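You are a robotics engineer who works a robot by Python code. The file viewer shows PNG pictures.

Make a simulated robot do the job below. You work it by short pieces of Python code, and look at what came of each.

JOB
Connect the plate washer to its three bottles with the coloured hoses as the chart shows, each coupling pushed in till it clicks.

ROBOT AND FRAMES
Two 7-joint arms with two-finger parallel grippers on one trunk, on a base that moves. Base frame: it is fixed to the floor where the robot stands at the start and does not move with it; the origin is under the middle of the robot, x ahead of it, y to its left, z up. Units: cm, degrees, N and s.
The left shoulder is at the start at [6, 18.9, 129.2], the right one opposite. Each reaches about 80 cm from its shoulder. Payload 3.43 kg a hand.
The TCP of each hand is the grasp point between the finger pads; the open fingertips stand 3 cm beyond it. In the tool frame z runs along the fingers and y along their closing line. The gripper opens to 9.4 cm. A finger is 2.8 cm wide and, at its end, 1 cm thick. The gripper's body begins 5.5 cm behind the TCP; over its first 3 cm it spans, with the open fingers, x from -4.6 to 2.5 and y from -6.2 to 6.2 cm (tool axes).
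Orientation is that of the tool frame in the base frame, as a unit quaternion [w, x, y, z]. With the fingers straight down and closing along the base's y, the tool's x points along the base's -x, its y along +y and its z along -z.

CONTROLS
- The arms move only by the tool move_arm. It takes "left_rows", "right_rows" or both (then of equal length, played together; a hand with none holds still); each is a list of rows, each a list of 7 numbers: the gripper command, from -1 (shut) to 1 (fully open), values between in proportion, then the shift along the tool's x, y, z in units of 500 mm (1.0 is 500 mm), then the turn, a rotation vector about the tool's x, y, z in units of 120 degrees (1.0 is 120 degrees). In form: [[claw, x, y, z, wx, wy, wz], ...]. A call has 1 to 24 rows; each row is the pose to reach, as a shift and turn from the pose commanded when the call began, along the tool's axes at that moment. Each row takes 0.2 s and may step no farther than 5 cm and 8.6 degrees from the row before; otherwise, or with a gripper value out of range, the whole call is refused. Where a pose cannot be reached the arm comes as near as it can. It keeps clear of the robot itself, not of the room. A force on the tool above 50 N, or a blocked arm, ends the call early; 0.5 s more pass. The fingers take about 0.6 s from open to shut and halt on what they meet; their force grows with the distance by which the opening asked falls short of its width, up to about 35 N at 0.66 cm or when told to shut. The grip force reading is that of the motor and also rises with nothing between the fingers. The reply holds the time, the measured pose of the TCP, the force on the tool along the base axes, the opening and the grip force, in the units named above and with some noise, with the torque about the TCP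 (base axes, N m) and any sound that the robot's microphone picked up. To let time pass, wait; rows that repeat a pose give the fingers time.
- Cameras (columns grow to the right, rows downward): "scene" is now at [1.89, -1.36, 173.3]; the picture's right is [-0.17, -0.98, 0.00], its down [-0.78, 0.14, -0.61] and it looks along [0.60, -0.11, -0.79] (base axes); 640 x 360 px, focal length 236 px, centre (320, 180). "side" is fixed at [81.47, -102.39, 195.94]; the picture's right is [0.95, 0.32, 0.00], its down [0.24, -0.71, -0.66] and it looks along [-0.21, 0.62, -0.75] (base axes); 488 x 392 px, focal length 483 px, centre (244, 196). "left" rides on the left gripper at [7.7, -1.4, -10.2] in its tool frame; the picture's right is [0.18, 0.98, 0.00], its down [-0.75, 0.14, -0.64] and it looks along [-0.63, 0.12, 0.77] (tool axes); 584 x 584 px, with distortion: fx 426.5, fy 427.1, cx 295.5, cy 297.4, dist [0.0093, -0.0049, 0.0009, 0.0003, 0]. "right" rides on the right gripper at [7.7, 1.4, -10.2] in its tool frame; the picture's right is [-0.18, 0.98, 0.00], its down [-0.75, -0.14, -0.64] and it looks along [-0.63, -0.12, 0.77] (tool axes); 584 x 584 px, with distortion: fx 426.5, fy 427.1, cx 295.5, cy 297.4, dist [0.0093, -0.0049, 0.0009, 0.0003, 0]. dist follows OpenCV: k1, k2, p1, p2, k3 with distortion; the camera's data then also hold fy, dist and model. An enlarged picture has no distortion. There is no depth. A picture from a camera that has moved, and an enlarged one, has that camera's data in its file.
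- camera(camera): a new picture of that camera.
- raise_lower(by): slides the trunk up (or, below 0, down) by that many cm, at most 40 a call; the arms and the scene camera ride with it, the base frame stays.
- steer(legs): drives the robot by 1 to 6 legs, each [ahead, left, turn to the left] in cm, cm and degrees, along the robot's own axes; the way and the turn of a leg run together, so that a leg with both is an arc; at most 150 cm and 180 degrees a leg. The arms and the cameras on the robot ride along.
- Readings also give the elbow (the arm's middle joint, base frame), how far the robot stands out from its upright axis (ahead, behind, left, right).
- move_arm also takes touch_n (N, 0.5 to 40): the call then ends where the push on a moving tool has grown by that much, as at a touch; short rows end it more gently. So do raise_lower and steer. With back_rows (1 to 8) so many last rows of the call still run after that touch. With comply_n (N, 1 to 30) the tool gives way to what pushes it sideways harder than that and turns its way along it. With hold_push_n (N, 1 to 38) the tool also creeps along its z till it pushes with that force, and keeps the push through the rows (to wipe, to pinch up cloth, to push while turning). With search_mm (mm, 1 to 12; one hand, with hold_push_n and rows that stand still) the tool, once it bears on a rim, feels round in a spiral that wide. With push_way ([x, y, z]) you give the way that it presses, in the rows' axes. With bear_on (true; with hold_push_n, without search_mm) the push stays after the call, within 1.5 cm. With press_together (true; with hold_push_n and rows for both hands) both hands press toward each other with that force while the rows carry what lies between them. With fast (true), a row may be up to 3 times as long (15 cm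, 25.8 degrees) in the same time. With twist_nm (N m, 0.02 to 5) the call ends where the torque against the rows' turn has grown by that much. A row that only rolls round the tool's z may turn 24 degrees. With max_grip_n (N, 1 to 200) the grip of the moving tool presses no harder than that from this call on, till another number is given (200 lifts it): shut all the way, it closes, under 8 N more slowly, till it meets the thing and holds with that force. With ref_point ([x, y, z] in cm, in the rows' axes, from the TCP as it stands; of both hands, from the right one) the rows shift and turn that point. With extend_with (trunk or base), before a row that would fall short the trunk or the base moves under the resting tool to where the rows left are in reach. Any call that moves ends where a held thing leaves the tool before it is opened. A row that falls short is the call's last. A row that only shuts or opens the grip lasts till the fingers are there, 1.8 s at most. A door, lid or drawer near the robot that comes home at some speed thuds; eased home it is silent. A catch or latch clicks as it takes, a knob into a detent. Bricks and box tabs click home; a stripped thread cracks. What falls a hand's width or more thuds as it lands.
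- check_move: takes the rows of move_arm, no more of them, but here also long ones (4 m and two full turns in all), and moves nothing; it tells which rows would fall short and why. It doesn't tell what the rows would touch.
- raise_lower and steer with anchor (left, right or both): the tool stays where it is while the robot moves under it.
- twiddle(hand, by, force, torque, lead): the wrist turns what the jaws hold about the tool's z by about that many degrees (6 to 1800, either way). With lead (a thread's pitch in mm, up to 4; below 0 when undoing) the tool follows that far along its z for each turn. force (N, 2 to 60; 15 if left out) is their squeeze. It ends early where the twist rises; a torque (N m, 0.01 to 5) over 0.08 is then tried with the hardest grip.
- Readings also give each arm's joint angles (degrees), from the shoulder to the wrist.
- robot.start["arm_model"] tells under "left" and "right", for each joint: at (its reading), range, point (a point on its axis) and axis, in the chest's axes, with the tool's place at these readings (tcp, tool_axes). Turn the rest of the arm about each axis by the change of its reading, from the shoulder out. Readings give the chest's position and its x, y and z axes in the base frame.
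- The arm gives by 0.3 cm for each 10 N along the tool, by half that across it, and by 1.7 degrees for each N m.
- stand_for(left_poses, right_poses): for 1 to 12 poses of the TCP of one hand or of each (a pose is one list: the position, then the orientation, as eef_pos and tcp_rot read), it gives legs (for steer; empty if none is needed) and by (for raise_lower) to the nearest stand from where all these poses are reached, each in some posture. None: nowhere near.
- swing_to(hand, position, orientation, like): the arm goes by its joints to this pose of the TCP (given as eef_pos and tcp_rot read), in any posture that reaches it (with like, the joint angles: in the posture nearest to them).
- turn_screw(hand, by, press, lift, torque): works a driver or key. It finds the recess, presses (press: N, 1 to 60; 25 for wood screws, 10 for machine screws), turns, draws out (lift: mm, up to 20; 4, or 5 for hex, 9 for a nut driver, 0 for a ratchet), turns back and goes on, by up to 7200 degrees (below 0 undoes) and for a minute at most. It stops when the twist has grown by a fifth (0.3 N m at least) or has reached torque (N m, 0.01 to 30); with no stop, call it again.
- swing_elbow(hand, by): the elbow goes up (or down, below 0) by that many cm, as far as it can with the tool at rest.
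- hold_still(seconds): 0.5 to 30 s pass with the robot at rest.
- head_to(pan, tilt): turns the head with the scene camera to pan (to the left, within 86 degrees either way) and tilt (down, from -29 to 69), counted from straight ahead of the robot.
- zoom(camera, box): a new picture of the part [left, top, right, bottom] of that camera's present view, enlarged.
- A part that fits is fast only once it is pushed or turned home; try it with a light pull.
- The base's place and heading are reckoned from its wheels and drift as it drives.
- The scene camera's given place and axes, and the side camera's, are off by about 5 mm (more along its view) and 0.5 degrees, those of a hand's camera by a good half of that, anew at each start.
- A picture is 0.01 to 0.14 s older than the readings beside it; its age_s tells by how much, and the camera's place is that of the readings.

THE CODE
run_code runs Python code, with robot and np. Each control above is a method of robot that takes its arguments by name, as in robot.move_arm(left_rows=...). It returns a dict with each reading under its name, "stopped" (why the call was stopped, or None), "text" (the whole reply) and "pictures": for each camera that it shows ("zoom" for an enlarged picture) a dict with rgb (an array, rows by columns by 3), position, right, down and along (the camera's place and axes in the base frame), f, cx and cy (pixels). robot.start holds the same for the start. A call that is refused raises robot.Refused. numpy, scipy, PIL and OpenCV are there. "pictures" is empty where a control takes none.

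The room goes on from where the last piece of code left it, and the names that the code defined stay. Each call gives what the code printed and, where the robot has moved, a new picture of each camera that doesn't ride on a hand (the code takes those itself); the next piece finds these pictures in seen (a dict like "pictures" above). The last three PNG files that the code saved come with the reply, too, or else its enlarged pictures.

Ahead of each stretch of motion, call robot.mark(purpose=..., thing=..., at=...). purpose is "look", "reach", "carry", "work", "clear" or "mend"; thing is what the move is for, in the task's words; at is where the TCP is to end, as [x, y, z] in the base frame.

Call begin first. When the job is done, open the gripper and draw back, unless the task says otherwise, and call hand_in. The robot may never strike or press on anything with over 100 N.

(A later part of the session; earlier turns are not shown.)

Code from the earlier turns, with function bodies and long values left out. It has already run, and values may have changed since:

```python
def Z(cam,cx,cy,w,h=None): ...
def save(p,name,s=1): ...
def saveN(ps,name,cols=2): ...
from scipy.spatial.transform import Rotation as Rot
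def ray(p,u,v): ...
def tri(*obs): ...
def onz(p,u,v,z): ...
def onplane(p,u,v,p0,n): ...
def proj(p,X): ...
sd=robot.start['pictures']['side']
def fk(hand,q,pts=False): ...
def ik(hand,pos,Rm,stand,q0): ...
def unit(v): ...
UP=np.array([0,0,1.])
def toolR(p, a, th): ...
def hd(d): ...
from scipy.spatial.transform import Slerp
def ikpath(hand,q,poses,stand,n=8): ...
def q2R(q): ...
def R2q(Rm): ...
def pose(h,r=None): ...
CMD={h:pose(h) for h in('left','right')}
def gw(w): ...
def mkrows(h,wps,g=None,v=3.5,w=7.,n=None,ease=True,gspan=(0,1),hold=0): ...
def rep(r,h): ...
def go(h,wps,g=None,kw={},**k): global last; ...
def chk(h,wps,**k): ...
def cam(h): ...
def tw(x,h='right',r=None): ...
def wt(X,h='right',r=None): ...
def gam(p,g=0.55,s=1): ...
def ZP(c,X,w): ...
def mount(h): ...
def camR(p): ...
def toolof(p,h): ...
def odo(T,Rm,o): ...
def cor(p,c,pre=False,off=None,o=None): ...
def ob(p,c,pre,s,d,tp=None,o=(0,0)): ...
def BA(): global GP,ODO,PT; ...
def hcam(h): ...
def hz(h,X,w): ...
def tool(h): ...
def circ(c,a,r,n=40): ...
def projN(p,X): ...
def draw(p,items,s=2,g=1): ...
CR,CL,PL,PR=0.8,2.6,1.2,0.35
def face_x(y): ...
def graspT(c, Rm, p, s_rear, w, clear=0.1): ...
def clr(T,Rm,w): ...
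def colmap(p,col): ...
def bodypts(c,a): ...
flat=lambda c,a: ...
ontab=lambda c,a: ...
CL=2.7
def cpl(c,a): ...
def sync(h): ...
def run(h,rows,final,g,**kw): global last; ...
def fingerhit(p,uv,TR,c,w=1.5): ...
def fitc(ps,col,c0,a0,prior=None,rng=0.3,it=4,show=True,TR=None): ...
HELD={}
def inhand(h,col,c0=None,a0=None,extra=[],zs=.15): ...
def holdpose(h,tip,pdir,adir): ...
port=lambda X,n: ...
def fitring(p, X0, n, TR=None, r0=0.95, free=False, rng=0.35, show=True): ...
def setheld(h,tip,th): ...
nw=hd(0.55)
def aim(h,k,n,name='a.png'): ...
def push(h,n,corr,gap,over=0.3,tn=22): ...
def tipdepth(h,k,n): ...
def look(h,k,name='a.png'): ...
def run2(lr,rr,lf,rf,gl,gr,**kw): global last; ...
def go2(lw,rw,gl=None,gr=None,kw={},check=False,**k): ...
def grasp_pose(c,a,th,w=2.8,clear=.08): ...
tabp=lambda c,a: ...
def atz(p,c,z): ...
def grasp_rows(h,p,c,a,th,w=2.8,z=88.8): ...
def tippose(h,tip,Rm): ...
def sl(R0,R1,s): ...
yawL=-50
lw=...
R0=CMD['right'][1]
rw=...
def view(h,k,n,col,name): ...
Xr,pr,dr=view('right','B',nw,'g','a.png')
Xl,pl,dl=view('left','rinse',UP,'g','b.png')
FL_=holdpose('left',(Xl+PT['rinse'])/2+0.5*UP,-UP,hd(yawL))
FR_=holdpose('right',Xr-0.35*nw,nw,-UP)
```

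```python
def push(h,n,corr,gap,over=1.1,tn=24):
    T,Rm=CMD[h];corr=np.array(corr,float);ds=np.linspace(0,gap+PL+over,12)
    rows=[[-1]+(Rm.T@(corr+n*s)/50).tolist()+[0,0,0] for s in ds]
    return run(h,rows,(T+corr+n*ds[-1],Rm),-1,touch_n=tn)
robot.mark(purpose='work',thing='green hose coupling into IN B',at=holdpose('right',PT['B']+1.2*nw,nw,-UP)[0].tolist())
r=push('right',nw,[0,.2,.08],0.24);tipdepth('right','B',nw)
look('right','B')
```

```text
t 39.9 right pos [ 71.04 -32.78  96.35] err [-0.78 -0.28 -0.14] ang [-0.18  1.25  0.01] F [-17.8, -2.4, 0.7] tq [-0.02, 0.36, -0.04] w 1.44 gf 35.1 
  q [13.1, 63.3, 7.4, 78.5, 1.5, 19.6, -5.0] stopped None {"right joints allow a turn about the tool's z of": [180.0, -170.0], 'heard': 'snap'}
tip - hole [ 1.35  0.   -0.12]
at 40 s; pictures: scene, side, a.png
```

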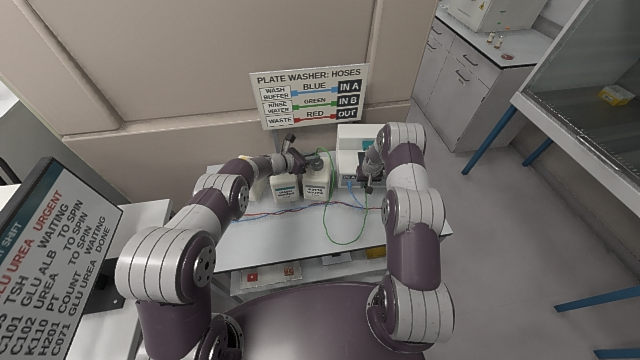

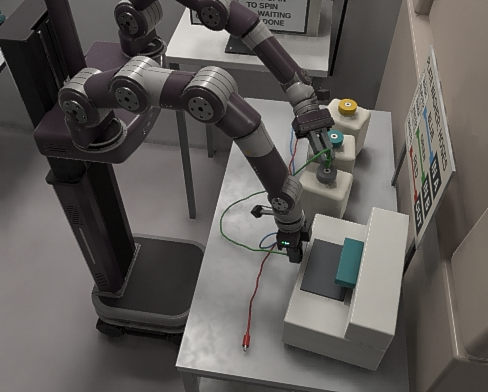

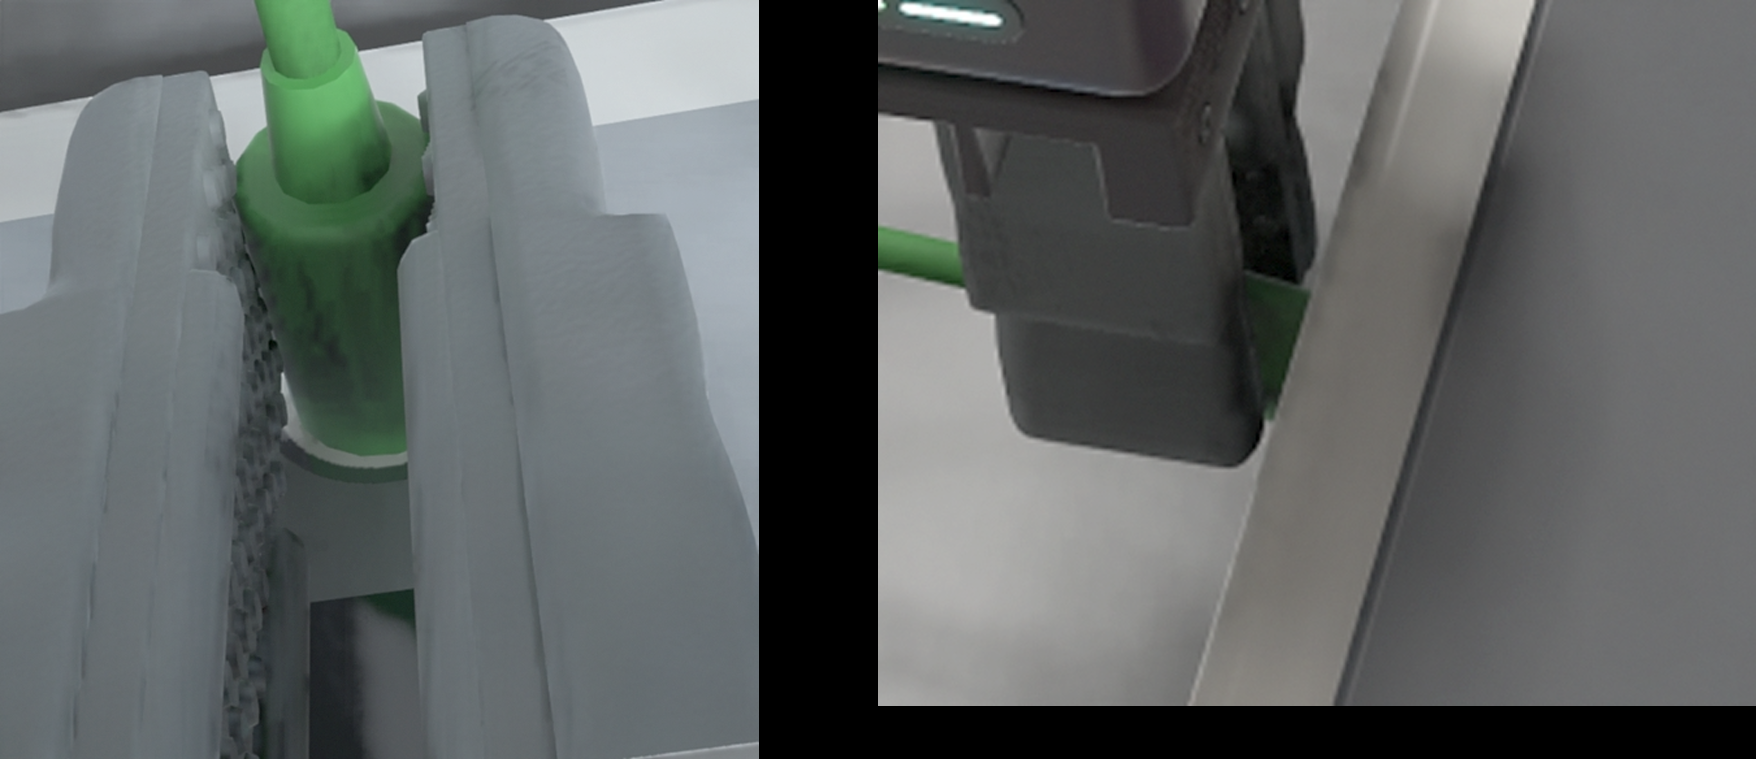

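```python
T,Rm=CMD['right']
r=go('right',[(T-1.2*nw+[0,-.08,-.1],Rm)],n=3,hold=2);tipdepth('right','B',nw)
Dr=hz('side',[66.3,-57,89],40)
crR=onz(cor(sd,'side'),247,340,88.88);crR,arR=fitc([Dr],'r',crR,hd(-80),lambda c,a:[(a[2]-.04)/.03,(c[2]-88.88)/.02],rng=.6)
saveN([draw(Dr,cpl(crR,arR),1.5,.7)],'a.png')
if r['right_mean force'][0]>2.5:
    T,Rm=CMD['right']
    robot.mark(purpose='clear',thing='green hose coupling in IN B',at=(T+[-1,0,5]).tolist())
    go('right',[(T+.2*nw,Rm)],g=gw(3.2),n=2,gspan=(0,.5))
```

```text
t 40.9 right pos [ 70.88 -32.72  96.19] err [ 0.26 -0.13 -0.2 ] ang [-0.09  0.21  0.25] F [1.0, 0.9, -2.3] tq [0.05, 0.04, 0.04] w 1.44 gf 35.0 
  q [13.3, 61.5, 8.7, 81.0, 2.7, 16.4, -6.5] stopped None {'left_mean force': [0.2, 0.13, -0.21], 'right_mean force': [0.37, 0.84, -2.15], "right joints allow a turn about the tool's z of": [180.0, -170.0]}
tip - hole [ 1.28  0.02 -0.22]
fit [ 65.97 -55.98  88.88] [ 0.19 -0.98  0.06] yaw -79.1 pitch 3.3 n [101] rms 0.53
at 41 s; pictures: scene, side, a.png
```

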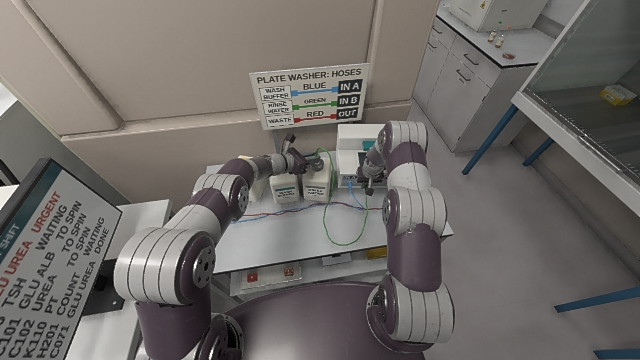

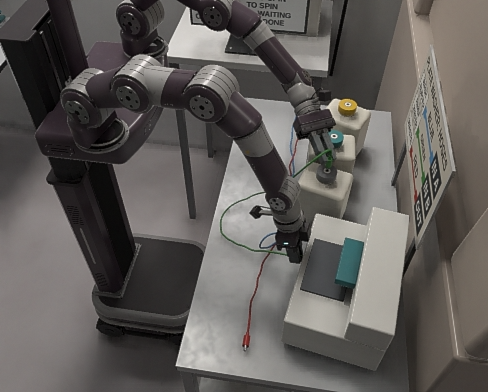

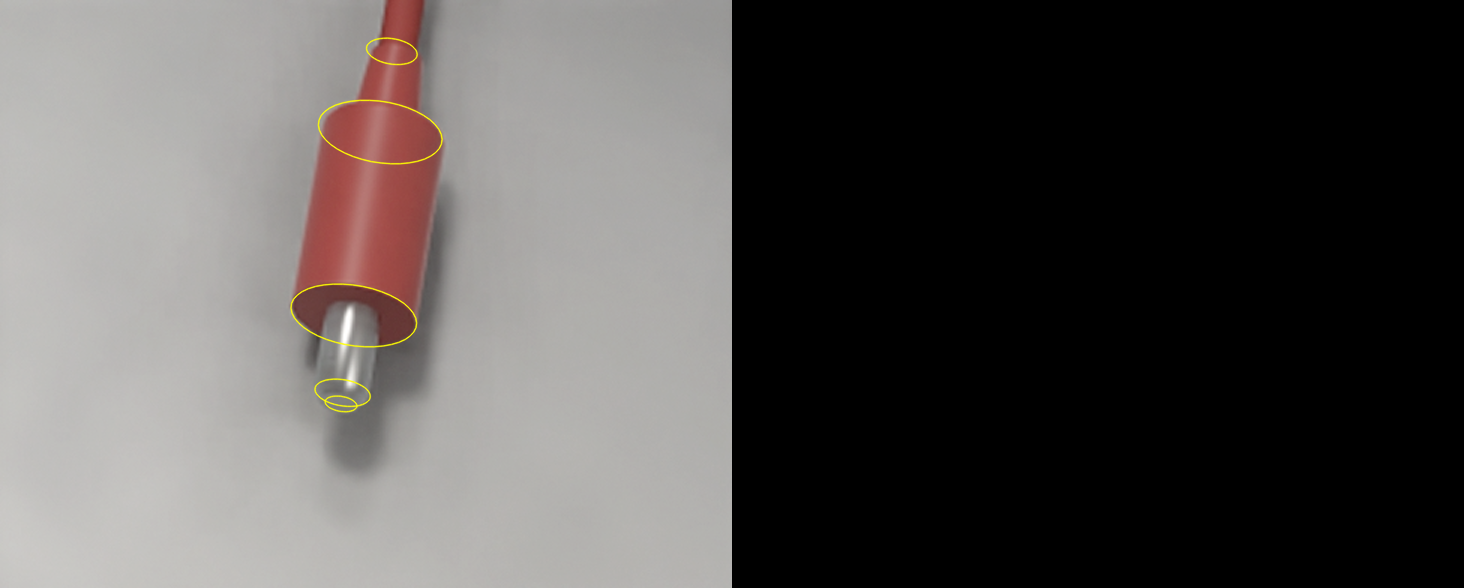

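```python
T,Rm=CMD['right']
r=go('right',[(T-.35*nw,Rm)],n=2,hold=2);tipdepth('right','B',nw)
if r['right_mean force'][0]>2.5:
    T,Rm=CMD['right']
    robot.mark(purpose='clear',thing='green hose coupling in IN B',at=(T+[-1,0,5]).tolist())
    go('right',[(T+.25*nw,Rm)],g=gw(3.2),n=2,gspan=(0,.5))
    T,Rm=CMD['right'];TR_,RR_=grasp_pose(crR,arR,13)
    robot.mark(purpose='reach',thing='red hose coupling (washer end)',at=TR_.tolist())
    go('right',[(T+[-.4,0,3.2],Rm),(np.array([66.5,-46,100]),sl(Rm,RR_,.5)),(TR_+3*UP,RR_)])
    X,p,d=aim('left','rinse',UP,'b.png')
    saveN([gam(hz('scene',PT['A']-[4,0,0],70),.8,1.5),gam(hz('side',PT['A']-[4,0,0],70),.8,1.4)],'a.png')
```

```text
t 41.8 right pos [ 70.74 -32.75  96.23] err [ 0.47 -0.16 -0.16] ang [-0.09 -0.47  0.25] F [8.7, 0.3, -4.7] tq [-0.04, -0.1, 0.02] w 1.44 gf 34.5 
  q [13.2, 60.6, 9.3, 82.2, 2.8, 14.8, -6.5] stopped None {'left_mean force': [-0.1, 0.28, -0.09], 'right_mean force': [9.02, 0.42, -4.64], "right joints allow a turn about the tool's z of": [180.0, -160.0]}
tip - hole [ 1.14 -0.   -0.12]
t 42.8 right pos [ 70.71 -32.81  96.26] err [ 0.19 -0.22 -0.13] ang [-0.19  0.33  0.12] F [0.1, 0.7, 0.2] tq [0.02, -0.01, 0.03] w 3.14 gf 0.1 
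  q [13.3, 61.2, 8.9, 81.3, 2.6, 16.2, -6.4] stopped None {"right joints allow a turn about the tool's z of": [180.0, -170.0]}
t 46.6 right pos [ 65.97 -55.13  94.46] err [ 0.2  -0.19  0.11] ang [-0.32  0.34  0.19] F [-1.2, -0.4, -0.1] tq [0.01, -0.02, -0.02] w 3.14 gf 0.1 
  q [34.4, 67.1, 11.3, 66.8, -23.2, 29.1, 74.4] stopped None {"right joints allow a turn about the tool's z of": [100.0, -240.0]}
ring [ 73.62 -12.79 106.02] r 0.943 n 16 med 0.001
tip-hole (hand cam) [-0.04  0.15  0.51]  by readings [-0.04  0.21  0.42]
at 47 s; pictures: scene, side, b.png, a.png
```

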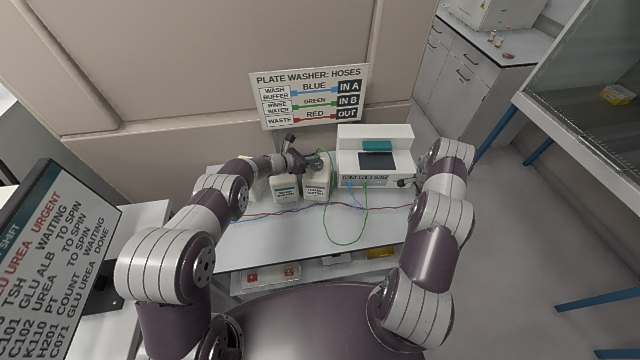

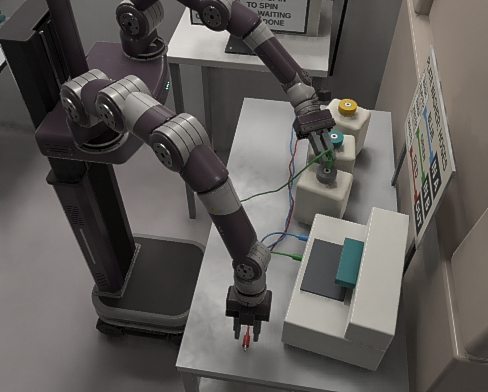

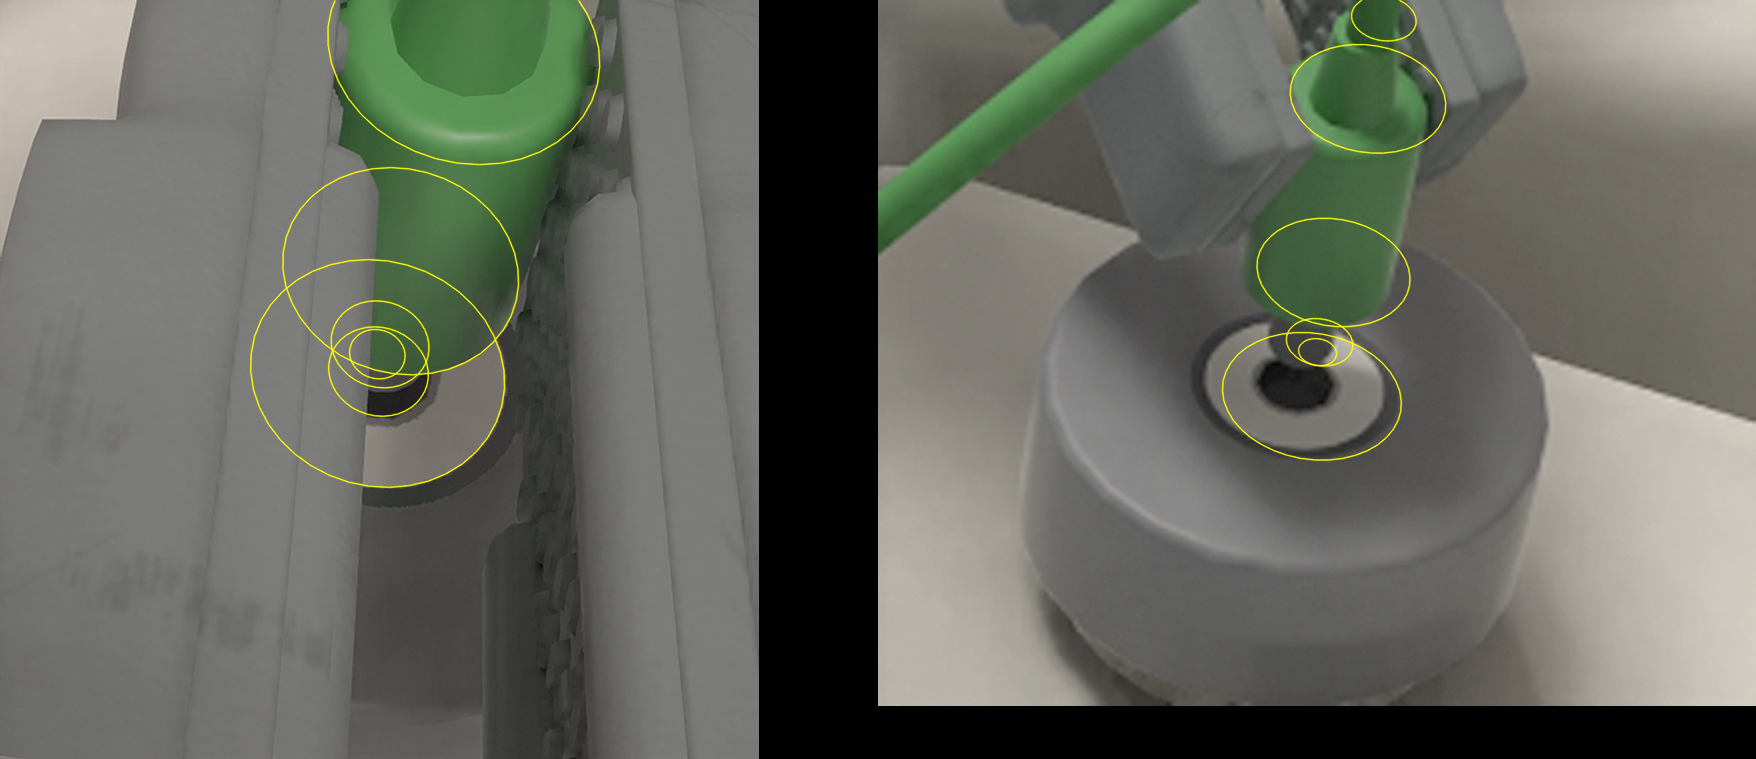

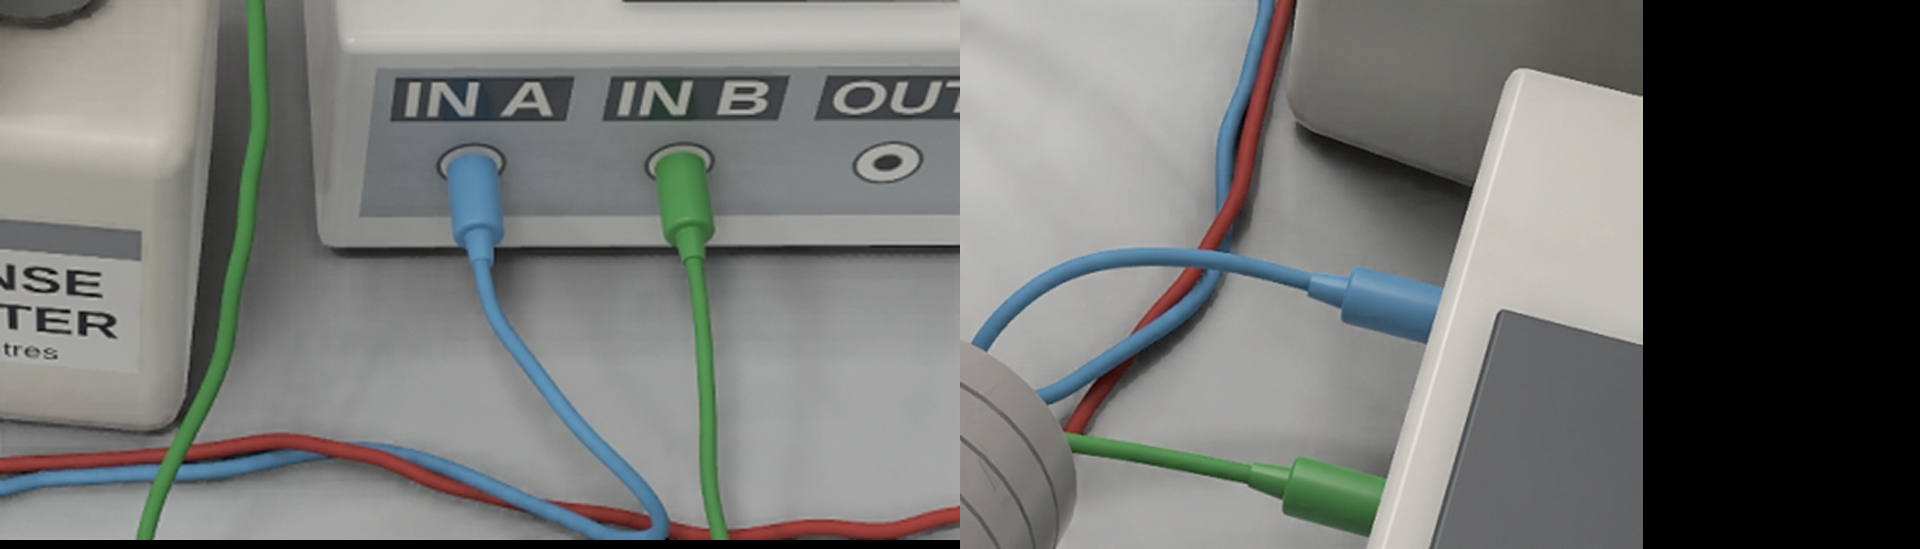

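```python
robot.mark(purpose='work',thing='green hose coupling into the rinse water bottle',at=holdpose('left',PT['rinse']-1.2*UP,-UP,hd(yawL))[0].tolist())
r=push('left',-UP,[0.01,-.12,0],0.41,over=0.85);tipdepth('left','rinse',-UP)
look('left','rinse')
```

```text
t 49.3 left pos [ 71.78 -10.62 108.7 ] err [-0.03  0.23  0.65] ang [-0.55 -0.36  0.04] F [-0.6, 2.4, 12.8] tq [-0.22, -0.24, 0.02] w 1.41 gf 35.2 
  q [-14.1, 39.6, 64.5, 30.7, 103.5, 42.6, 49.1] stopped None {"left joints allow a turn about the tool's z of": [230.0, -140.0], 'heard': 'snap'}
tip - hole [ 0.06 -0.12 -1.15]
at 49 s; pictures: scene, side, a.png
```

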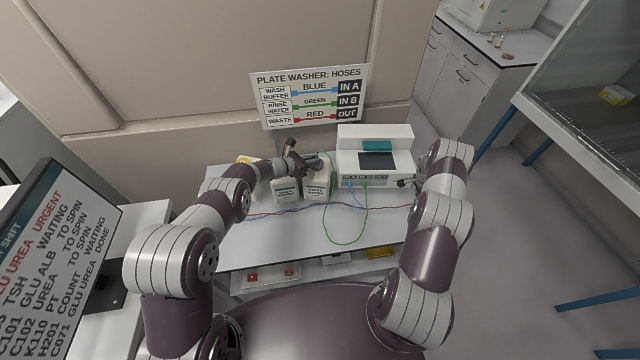

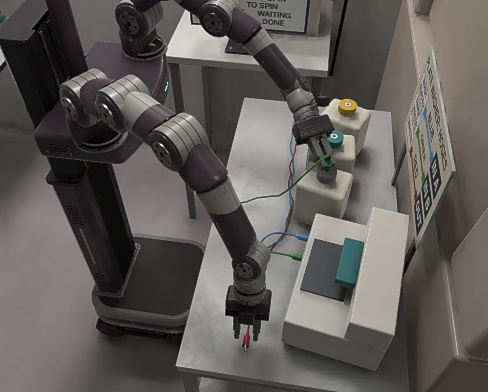

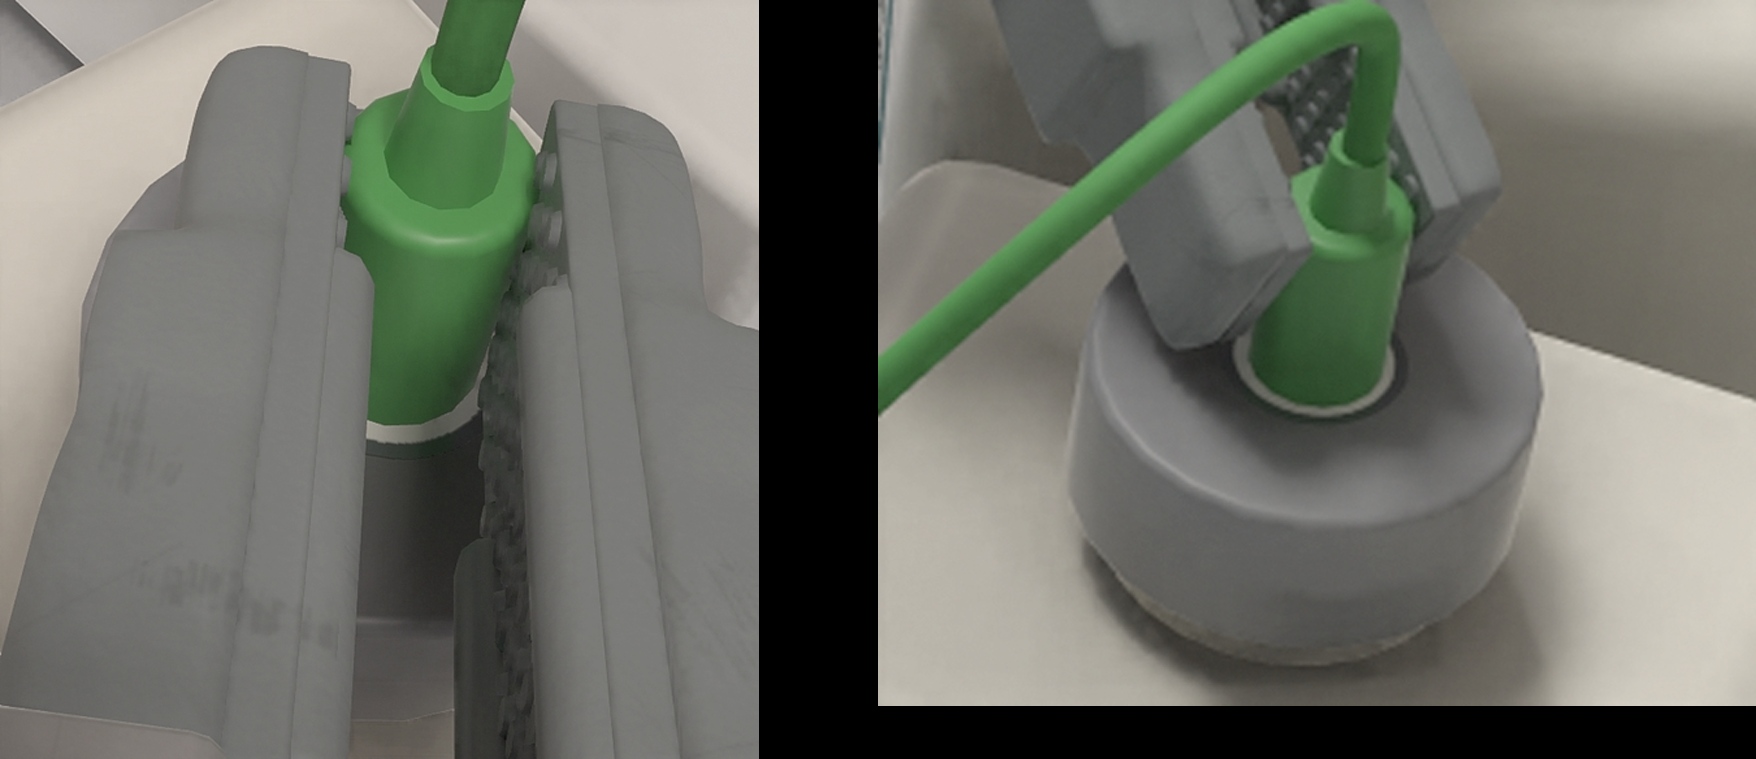

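```python
T,Rm=CMD['left']
r=go('left',[(T+1.15*UP,Rm)],n=3,hold=2);tipdepth('left','rinse',-UP)
look('left','rinse')
```

```text
t 50.4 left pos [ 71.78 -10.68 108.9 ] err [-0.03  0.17 -0.3 ] ang [0.2  0.66 0.08] F [0.0, 3.0, -3.9] tq [0.15, 0.04, 0.04] w 1.41 gf 35.3 
  q [-14.4, 38.3, 64.2, 32.2, 102.1, 41.4, 50.5] stopped None {'left_mean force': [-0.97, 3.3, -4.0], 'right_mean force': [0.15, 0.0, 0.38], "left joints allow a turn about the tool's z of": [240.0, -140.0]}
tip - hole [ 0.09 -0.1  -1.13]
at 50 s; pictures: scene, side, a.png
```

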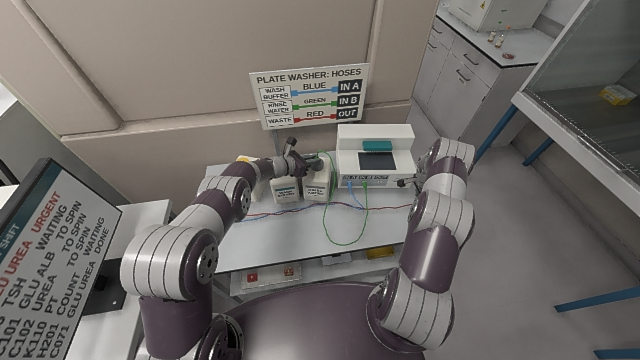

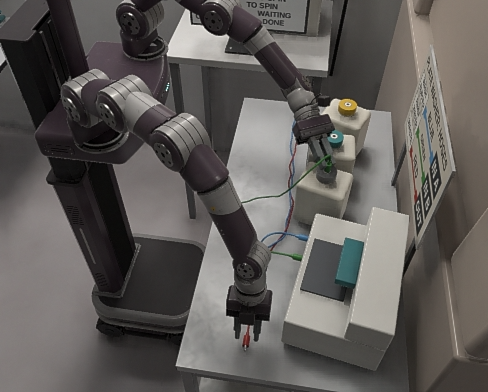

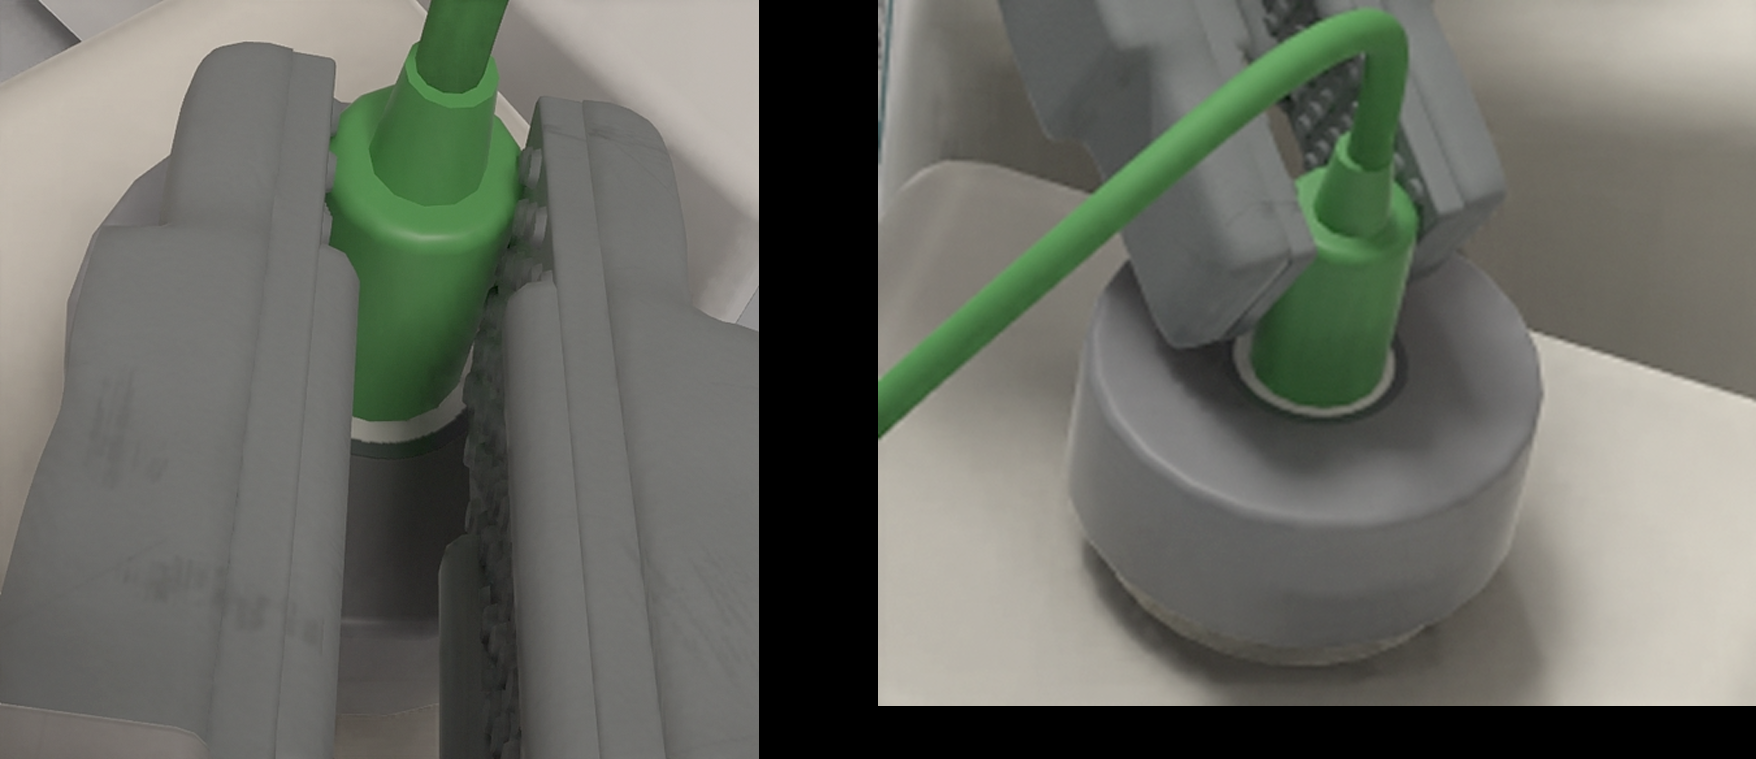

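```python
sdc=cor(sd,'side');cbL=onz(sdc,298.3,108,88.88);abL=unit(onz(sdc,299,104,88.88)-onz(sdc,295.5,118,88.88));print(cbL,abL,onz(sdc,302,126,88.88))
T,Rm=CMD['left']
robot.mark(purpose='clear',thing='green hose coupling in the rinse water bottle',at=(T-4*Rm[:,2]).tolist())
go('left',[(T-.25*UP,Rm)],g=gw(3.2),n=2,gspan=(0,.5))
T,Rm=CMD['left'];TL_,RL_=grasp_pose(cbL,abL,25)
lw=[(T-4*Rm[:,2],Rm),(np.array([60,4,111]),sl(Rm,RL_,.35)),(np.array([55.5,23,102]),sl(Rm,RL_,.82)),(TL_+3.5*UP,RL_)]
t=robot.check_move(left_rows=mkrows('left',lw))['text'];print(t)
if t.startswith('every'):
    robot.mark(purpose='reach',thing='blue hose coupling (bottle end)',at=TL_.tolist())
    go('left',lw)
    pl=hz('left',cbL,260);pr=hz('right',crR,220)
    cbL,abL=fitc([pl],'b',cbL,abL,tabp,rng=.7,it=6);crR,arR=fitc([pr],'r',crR,arR,tabp)
    saveN([draw(pl,cpl(cbL,abL),1.3),draw(pr,cpl(crR,arR),1.3)],'a.png')
    saveN([gam(hz('scene',[62,-8,92],190),.8,1.6),gam(hz('side',[62,5,92],150),.8,1.5)],'b.png')
```

```text
[55.9  31.26 88.88] [-0.1  1.  -0. ] [59.48 22.35 88.88]
t 51.4 left pos [ 72.03 -10.84 108.76] err [ 0.22  0.01 -0.19] ang [-0.22  0.15 -0.32] F [-0.6, 0.4, 0.2] tq [0.03, 0.01, -0.04] w 3.22 gf 0.0 
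  q [-14.2, 39.4, 63.8, 31.5, 102.2, 42.3, 50.2] stopped None {"left joints allow a turn about the tool's z of": [240.0, -140.0]}
every row is in reach
t 55.9 left pos [56.27 29.75 95.07] err [0.22 0.04 0.15] ang [-0.31  0.06 -0.03] F [0.7, -0.2, 0.9] tq [-0.02, 0.01, -0.04] w 3.22 gf 0.1 
  q [8.1, 47.0, 53.8, 42.1, -40.7, 38.7, 110.1] stopped None {"left joints allow a turn about the tool's z of": [290.0, -70.0]}
fit [55.92 31.24 88.66] [-0.1   0.99  0.04] yaw 95.8 pitch 2.3 n [110] rms 0.26
fit [ 66.05 -56.15  88.64] [ 0.17 -0.98  0.06] yaw -79.9 pitch 3.7 n [109] rms 0.23
at 56 s; pictures: scene, side, a.png
```

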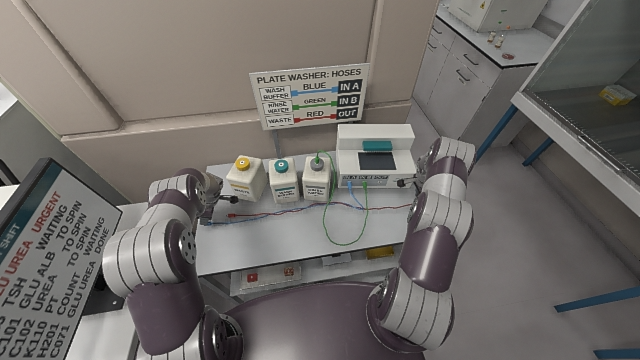

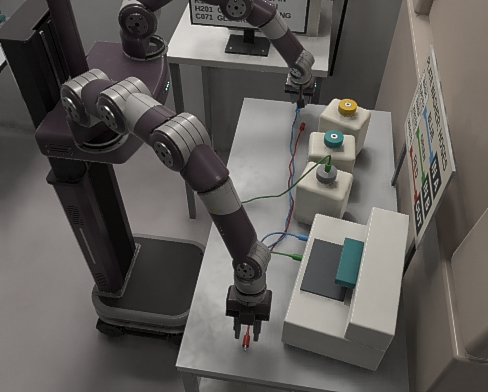

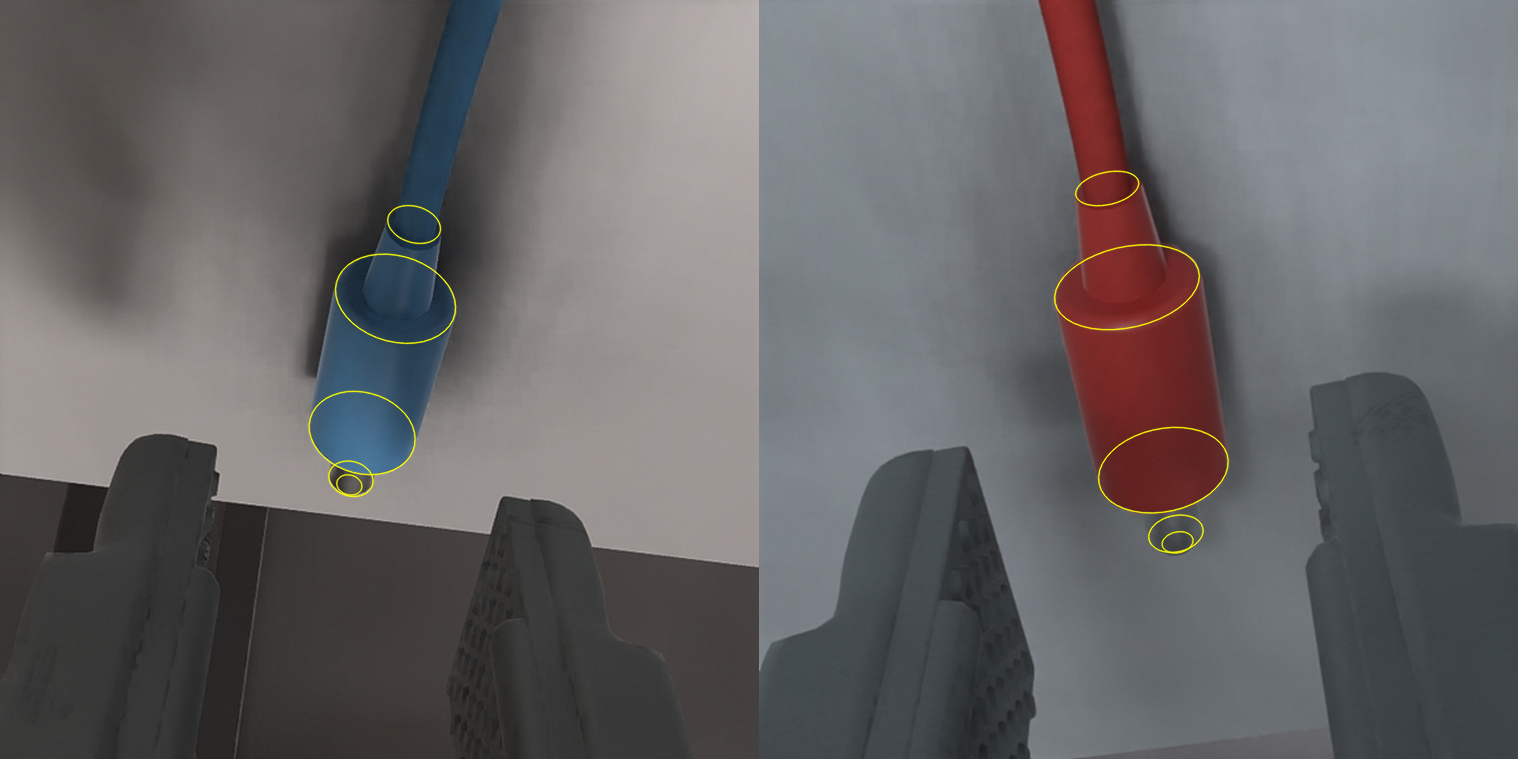

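```python
def grasp_rows(h,p,c,a,th,w=2.8,z=88.75):
    sync(h);c=atz(p,c,z);F=grasp_pose(c,a,th,w,0.0)
    rows=mkrows(h,[F],gw(w),n=4);rows+=[rows[-1],[-1]+rows[-1][1:]]
    return rows,F,atz(p,c,88.87)
lr,lf,cl=grasp_rows('left',pl,cbL,abL,25);rr,rf,cr=grasp_rows('right',pr,crR,arR,13)
run2(lr,rr,lf,rf,-1,-1,max_grip_n=200)
pl,cl,al=inhand('left','b',cl,abL,zs=.05);pr,cr,ar=inhand('right','r',cr,arR,zs=.05)
saveN([draw(pl,cpl(cl,al),1.3),draw(pr,cpl(cr,ar),1.3)],'a.png')
saveN([gam(hz('scene',[62,-8,92],190),.8,1.5),gam(hz('side',[62,5,92],150),.8,1.5)],'b.png')
yawL=-35
FL_=holdpose('left',PT['buffer']+2.2*UP,-UP,hd(yawL));R0=CMD['left'][1]
lw=[tippose('left',[55,31,95],sl(R0,FL_[1],.12)),tippose('left',[57,15,107],sl(R0,FL_[1],.58)),tippose('left',[68,3,110.5],sl(R0,FL_[1],.93)),FL_]
PT['O'][2]=93.7
FR_=holdpose('right',PT['O']-2.2*nw,nw,-UP);R0=CMD['right'][1]
rw=[tippose('right',[66,-57.5,92.5],sl(R0,FR_[1],.1)),tippose('right',[66.5,-47.5,95],sl(R0,FR_[1],.6)),tippose('right',[69.3,-40.5,94.3],sl(R0,FR_[1],.93)),FR_]
go2(lw,rw,check=True)
```

```text
t 57.5 left pos [55.78 29.67 91.47] err [-0.32  0.07  0.13] ang [0.43 0.14 0.03] F [-1.1, -1.5, 4.8] tq [-0.05, 0.01, 0.02] w 1.46 gf 34.9 
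  q [8.0, 53.6, 53.8, 37.9, -43.7, 37.4, 113.7] stopped None {'left_mean force': [-0.26, -0.16, 4.06], 'right_mean force': [0.56, -0.34, 2.88], "left joints allow a turn about the tool's z of": [300.0, -70.0], "right joints allow a turn about the tool's z of": [100.0, -250.0]}
t 57.5 right pos [ 65.93 -54.98  91.23] err [ 0.07  0.04 -0.04] ang [-0.04 -0.05 -0.42] F [0.6, 0.0, 4.5] tq [0.04, -0.02, -0.02] w 1.46 gf 34.9 
  q [34.4, 73.8, 7.9, 65.1, -23.5, 27.7, 76.3] stopped None {'left_mean force': [-0.26, -0.16, 4.06], 'right_mean force': [0.56, -0.34, 2.88], "left joints allow a turn about the tool's z of": [300.0, -70.0], "right joints allow a turn about the tool's z of": [100.0, -250.0]}
fit [55.69 30.96 88.86] [-0.1   0.99  0.02] yaw 95.8 pitch 1.0 n [26] rms 0.31
 in tool (array([-0.29,  0.04,  2.9 ]), array([-0.91,  0.  ,  0.42])) theta 24.5 tip [-2.61  0.05  3.96]
fit [ 66.01 -55.96  88.86] [ 0.17 -0.98  0.  ] yaw -80.0 pitch 0.1 n [28] rms 0.30
 in tool (array([-0.38,  0.01,  2.5 ]), array([-0.98,  0.  ,  0.22])) theta 12.8 tip [-2.86  0.01  3.07]
19 every row is in reach
at 58 s; pictures: scene, side, a.png, b.png
```

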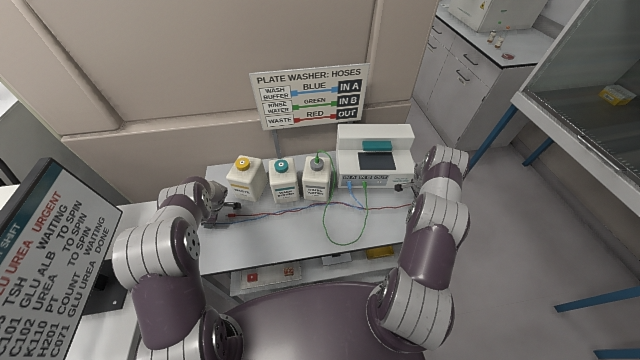

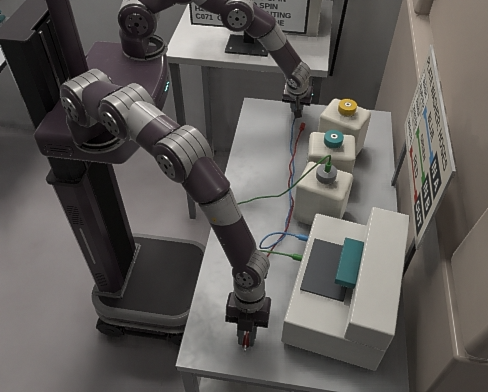

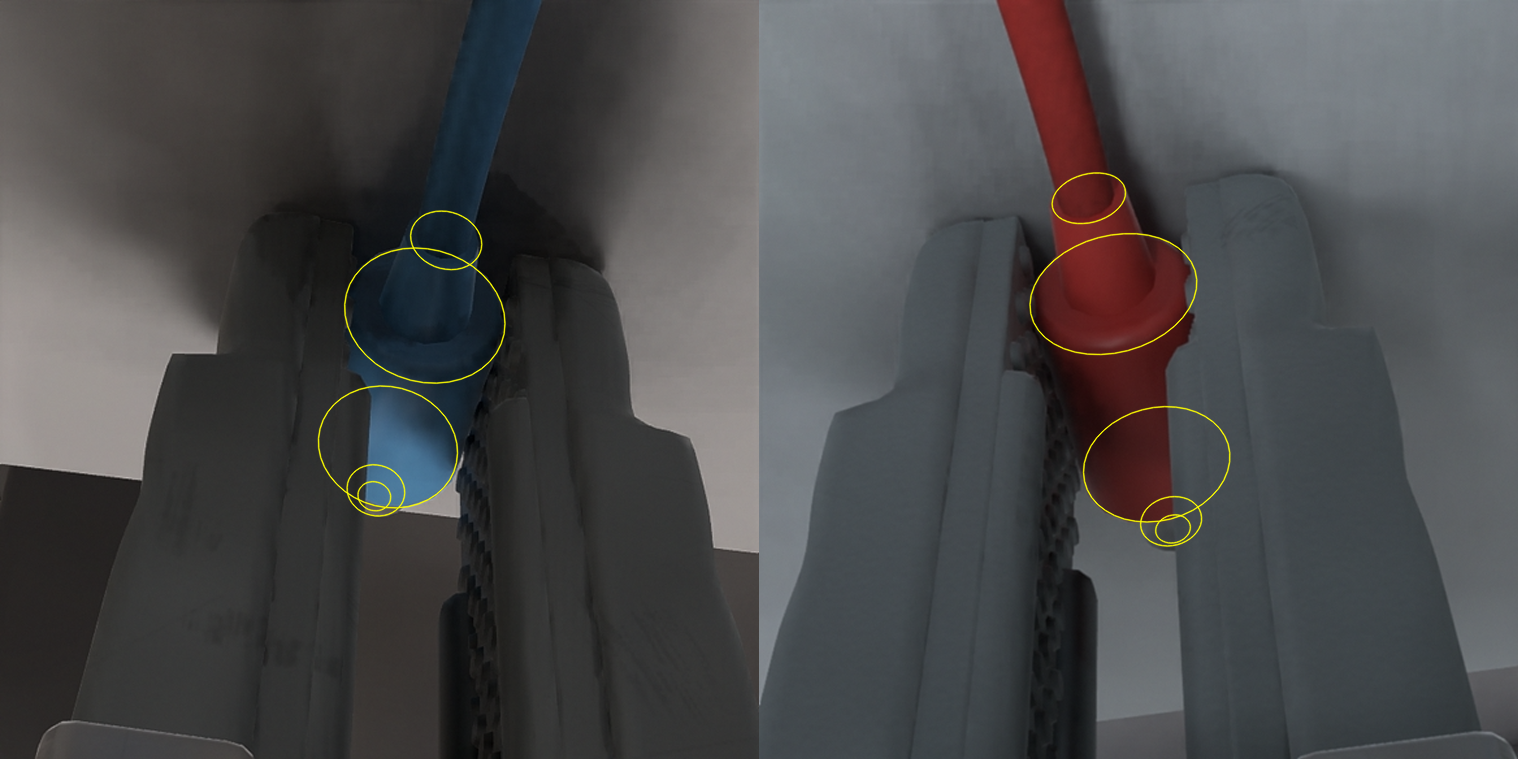

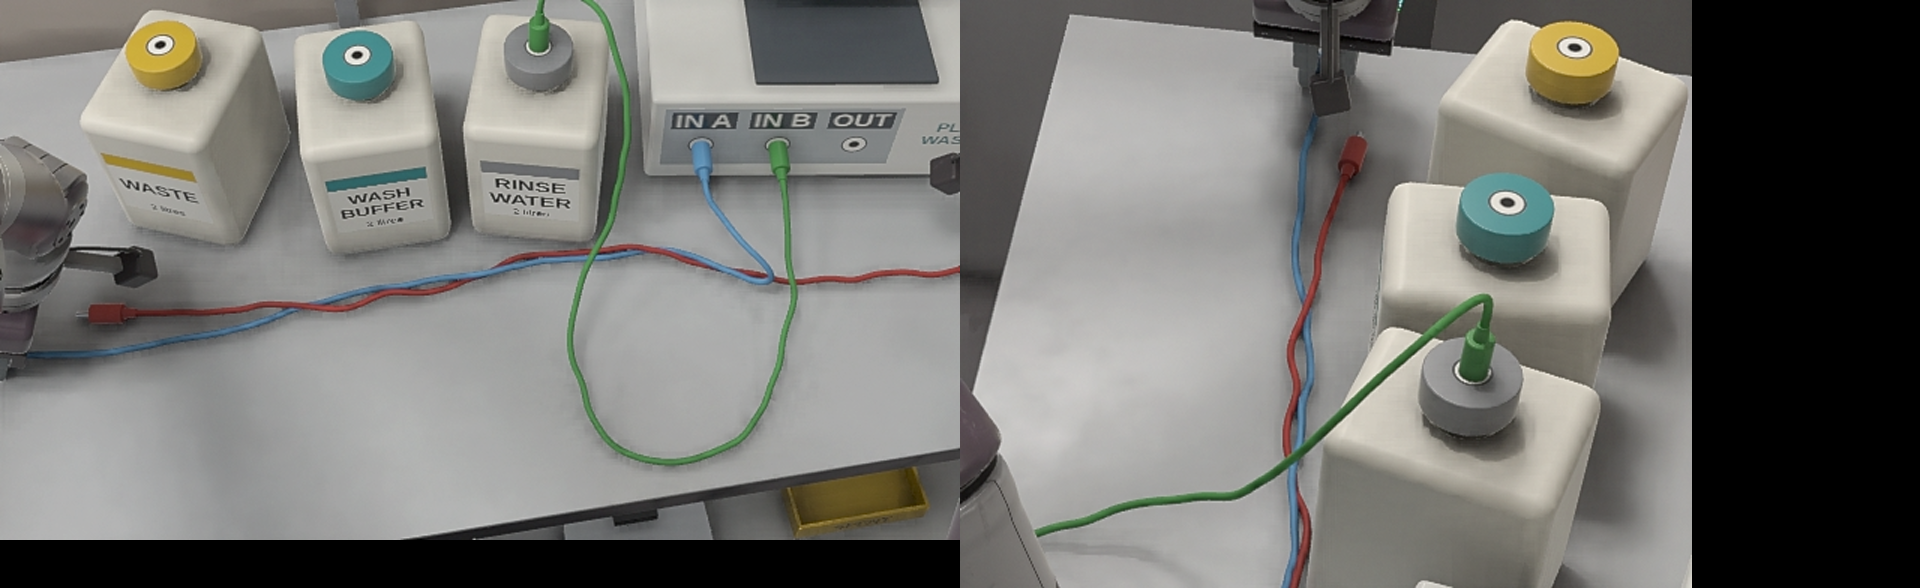

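```python
robot.mark(purpose='carry',thing='blue hose to the wash buffer bottle, red hose to OUT',at=FL_[0].tolist())
go2(lw,rw)
def view(h,k,n,col,name):
    p,c,a=inhand(h,col,zs=.05);TR=tool(h);tip=c+a*(CL/2+PL)
    pz=hz(h,PT[k],100);X,r=fitring(pz,PT[k],n,TR,r0=.943,free=True)
    p=hz(h,(c+PT[k])/2,230);d=hz('side',tip+[-1,0,1.5],56)
    T,Rm=TR;marks=[(T+Rm@x,Rm[:,1],.06) for x in[(.7,-4.81,-8.93),(2.35,-4.71,-5.62),(-2.35,-4.71,-5.62),(2.48,-3.93,-6.51),(2.48,3.93,-6.51)]]
    saveN([draw(p,cpl(c,a)+[(X,n,r)],1.3,.7),draw(d,cpl(c,a)+[(X,n,r)]+marks,2,.6)],name)
    print('tip-hole',tip-X);return X,p,d
Xr,pr,dr=view('right','O',nw,'r','a.png');Xl,pl,dl=view('left','buffer',UP,'b','b.png')
saveN([gam(hz('scene',[62,-8,92],190),.8,1.5),gam(hz('side',[62,-5,92],200),.8,1.5)],'c.png')
```

```text
t 61.9 left pos [ 70.08   2.44 111.81] err [-0.32 -0.18 -0.43] ang [0.14 0.28 0.11] F [-0.4, 0.1, -0.2] tq [0.0, 0.01, 0.0] w 1.45 gf 34.6 
  q [-1.5, 19.7, 78.8, 38.4, 107.4, 40.8, 45.7] stopped None {"left joints allow a turn about the tool's z of": [230.0, -140.0], "right joints allow a turn about the tool's z of": [200.0, -150.0]}
t 61.9 right pos [ 67.57 -39.26  95.9 ] err [-0.14  0.07 -0.16] ang [ 0.1  -0.05 -0.26] F [-0.5, -0.1, -0.7] tq [0.06, -0.03, -0.03] w 1.45 gf 34.9 
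  q [22.0, 61.3, 5.7, 90.0, 14.8, 10.7, -26.3] stopped None {"left joints allow a turn about the tool's z of": [230.0, -140.0], "right joints allow a turn about the tool's z of": [200.0, -150.0]}
fit [ 68.48 -39.28  93.57] [ 1.    0.   -0.01] yaw 0.3 pitch -0.7 n [29] rms 0.28
 in tool (array([-0.38,  0.  ,  2.5 ]), array([-0.97,  0.  ,  0.23])) theta 13.6 tip [-2.86  0.01  3.1 ]
ring [ 73.38 -39.34  93.69] r 0.944 n 39 med 0.000
tip-hole [-2.35  0.08 -0.15]
fit [ 72.28   0.81 110.39] [-0.08  0.06 -1.  ] yaw 143.0 pitch -84.3 n [22] rms 0.44
 in tool (array([-0.31,  0.04,  2.89]), array([-0.94, -0.  ,  0.33])) theta 19.2 tip [-2.71  0.04  3.73]
ring [ 72.55   0.96 106.02] r 0.937 n 27 med 0.001
tip-hole [-0.47  0.    1.83]
at 62 s; pictures: scene, side, a.png, b.png, c.png
```

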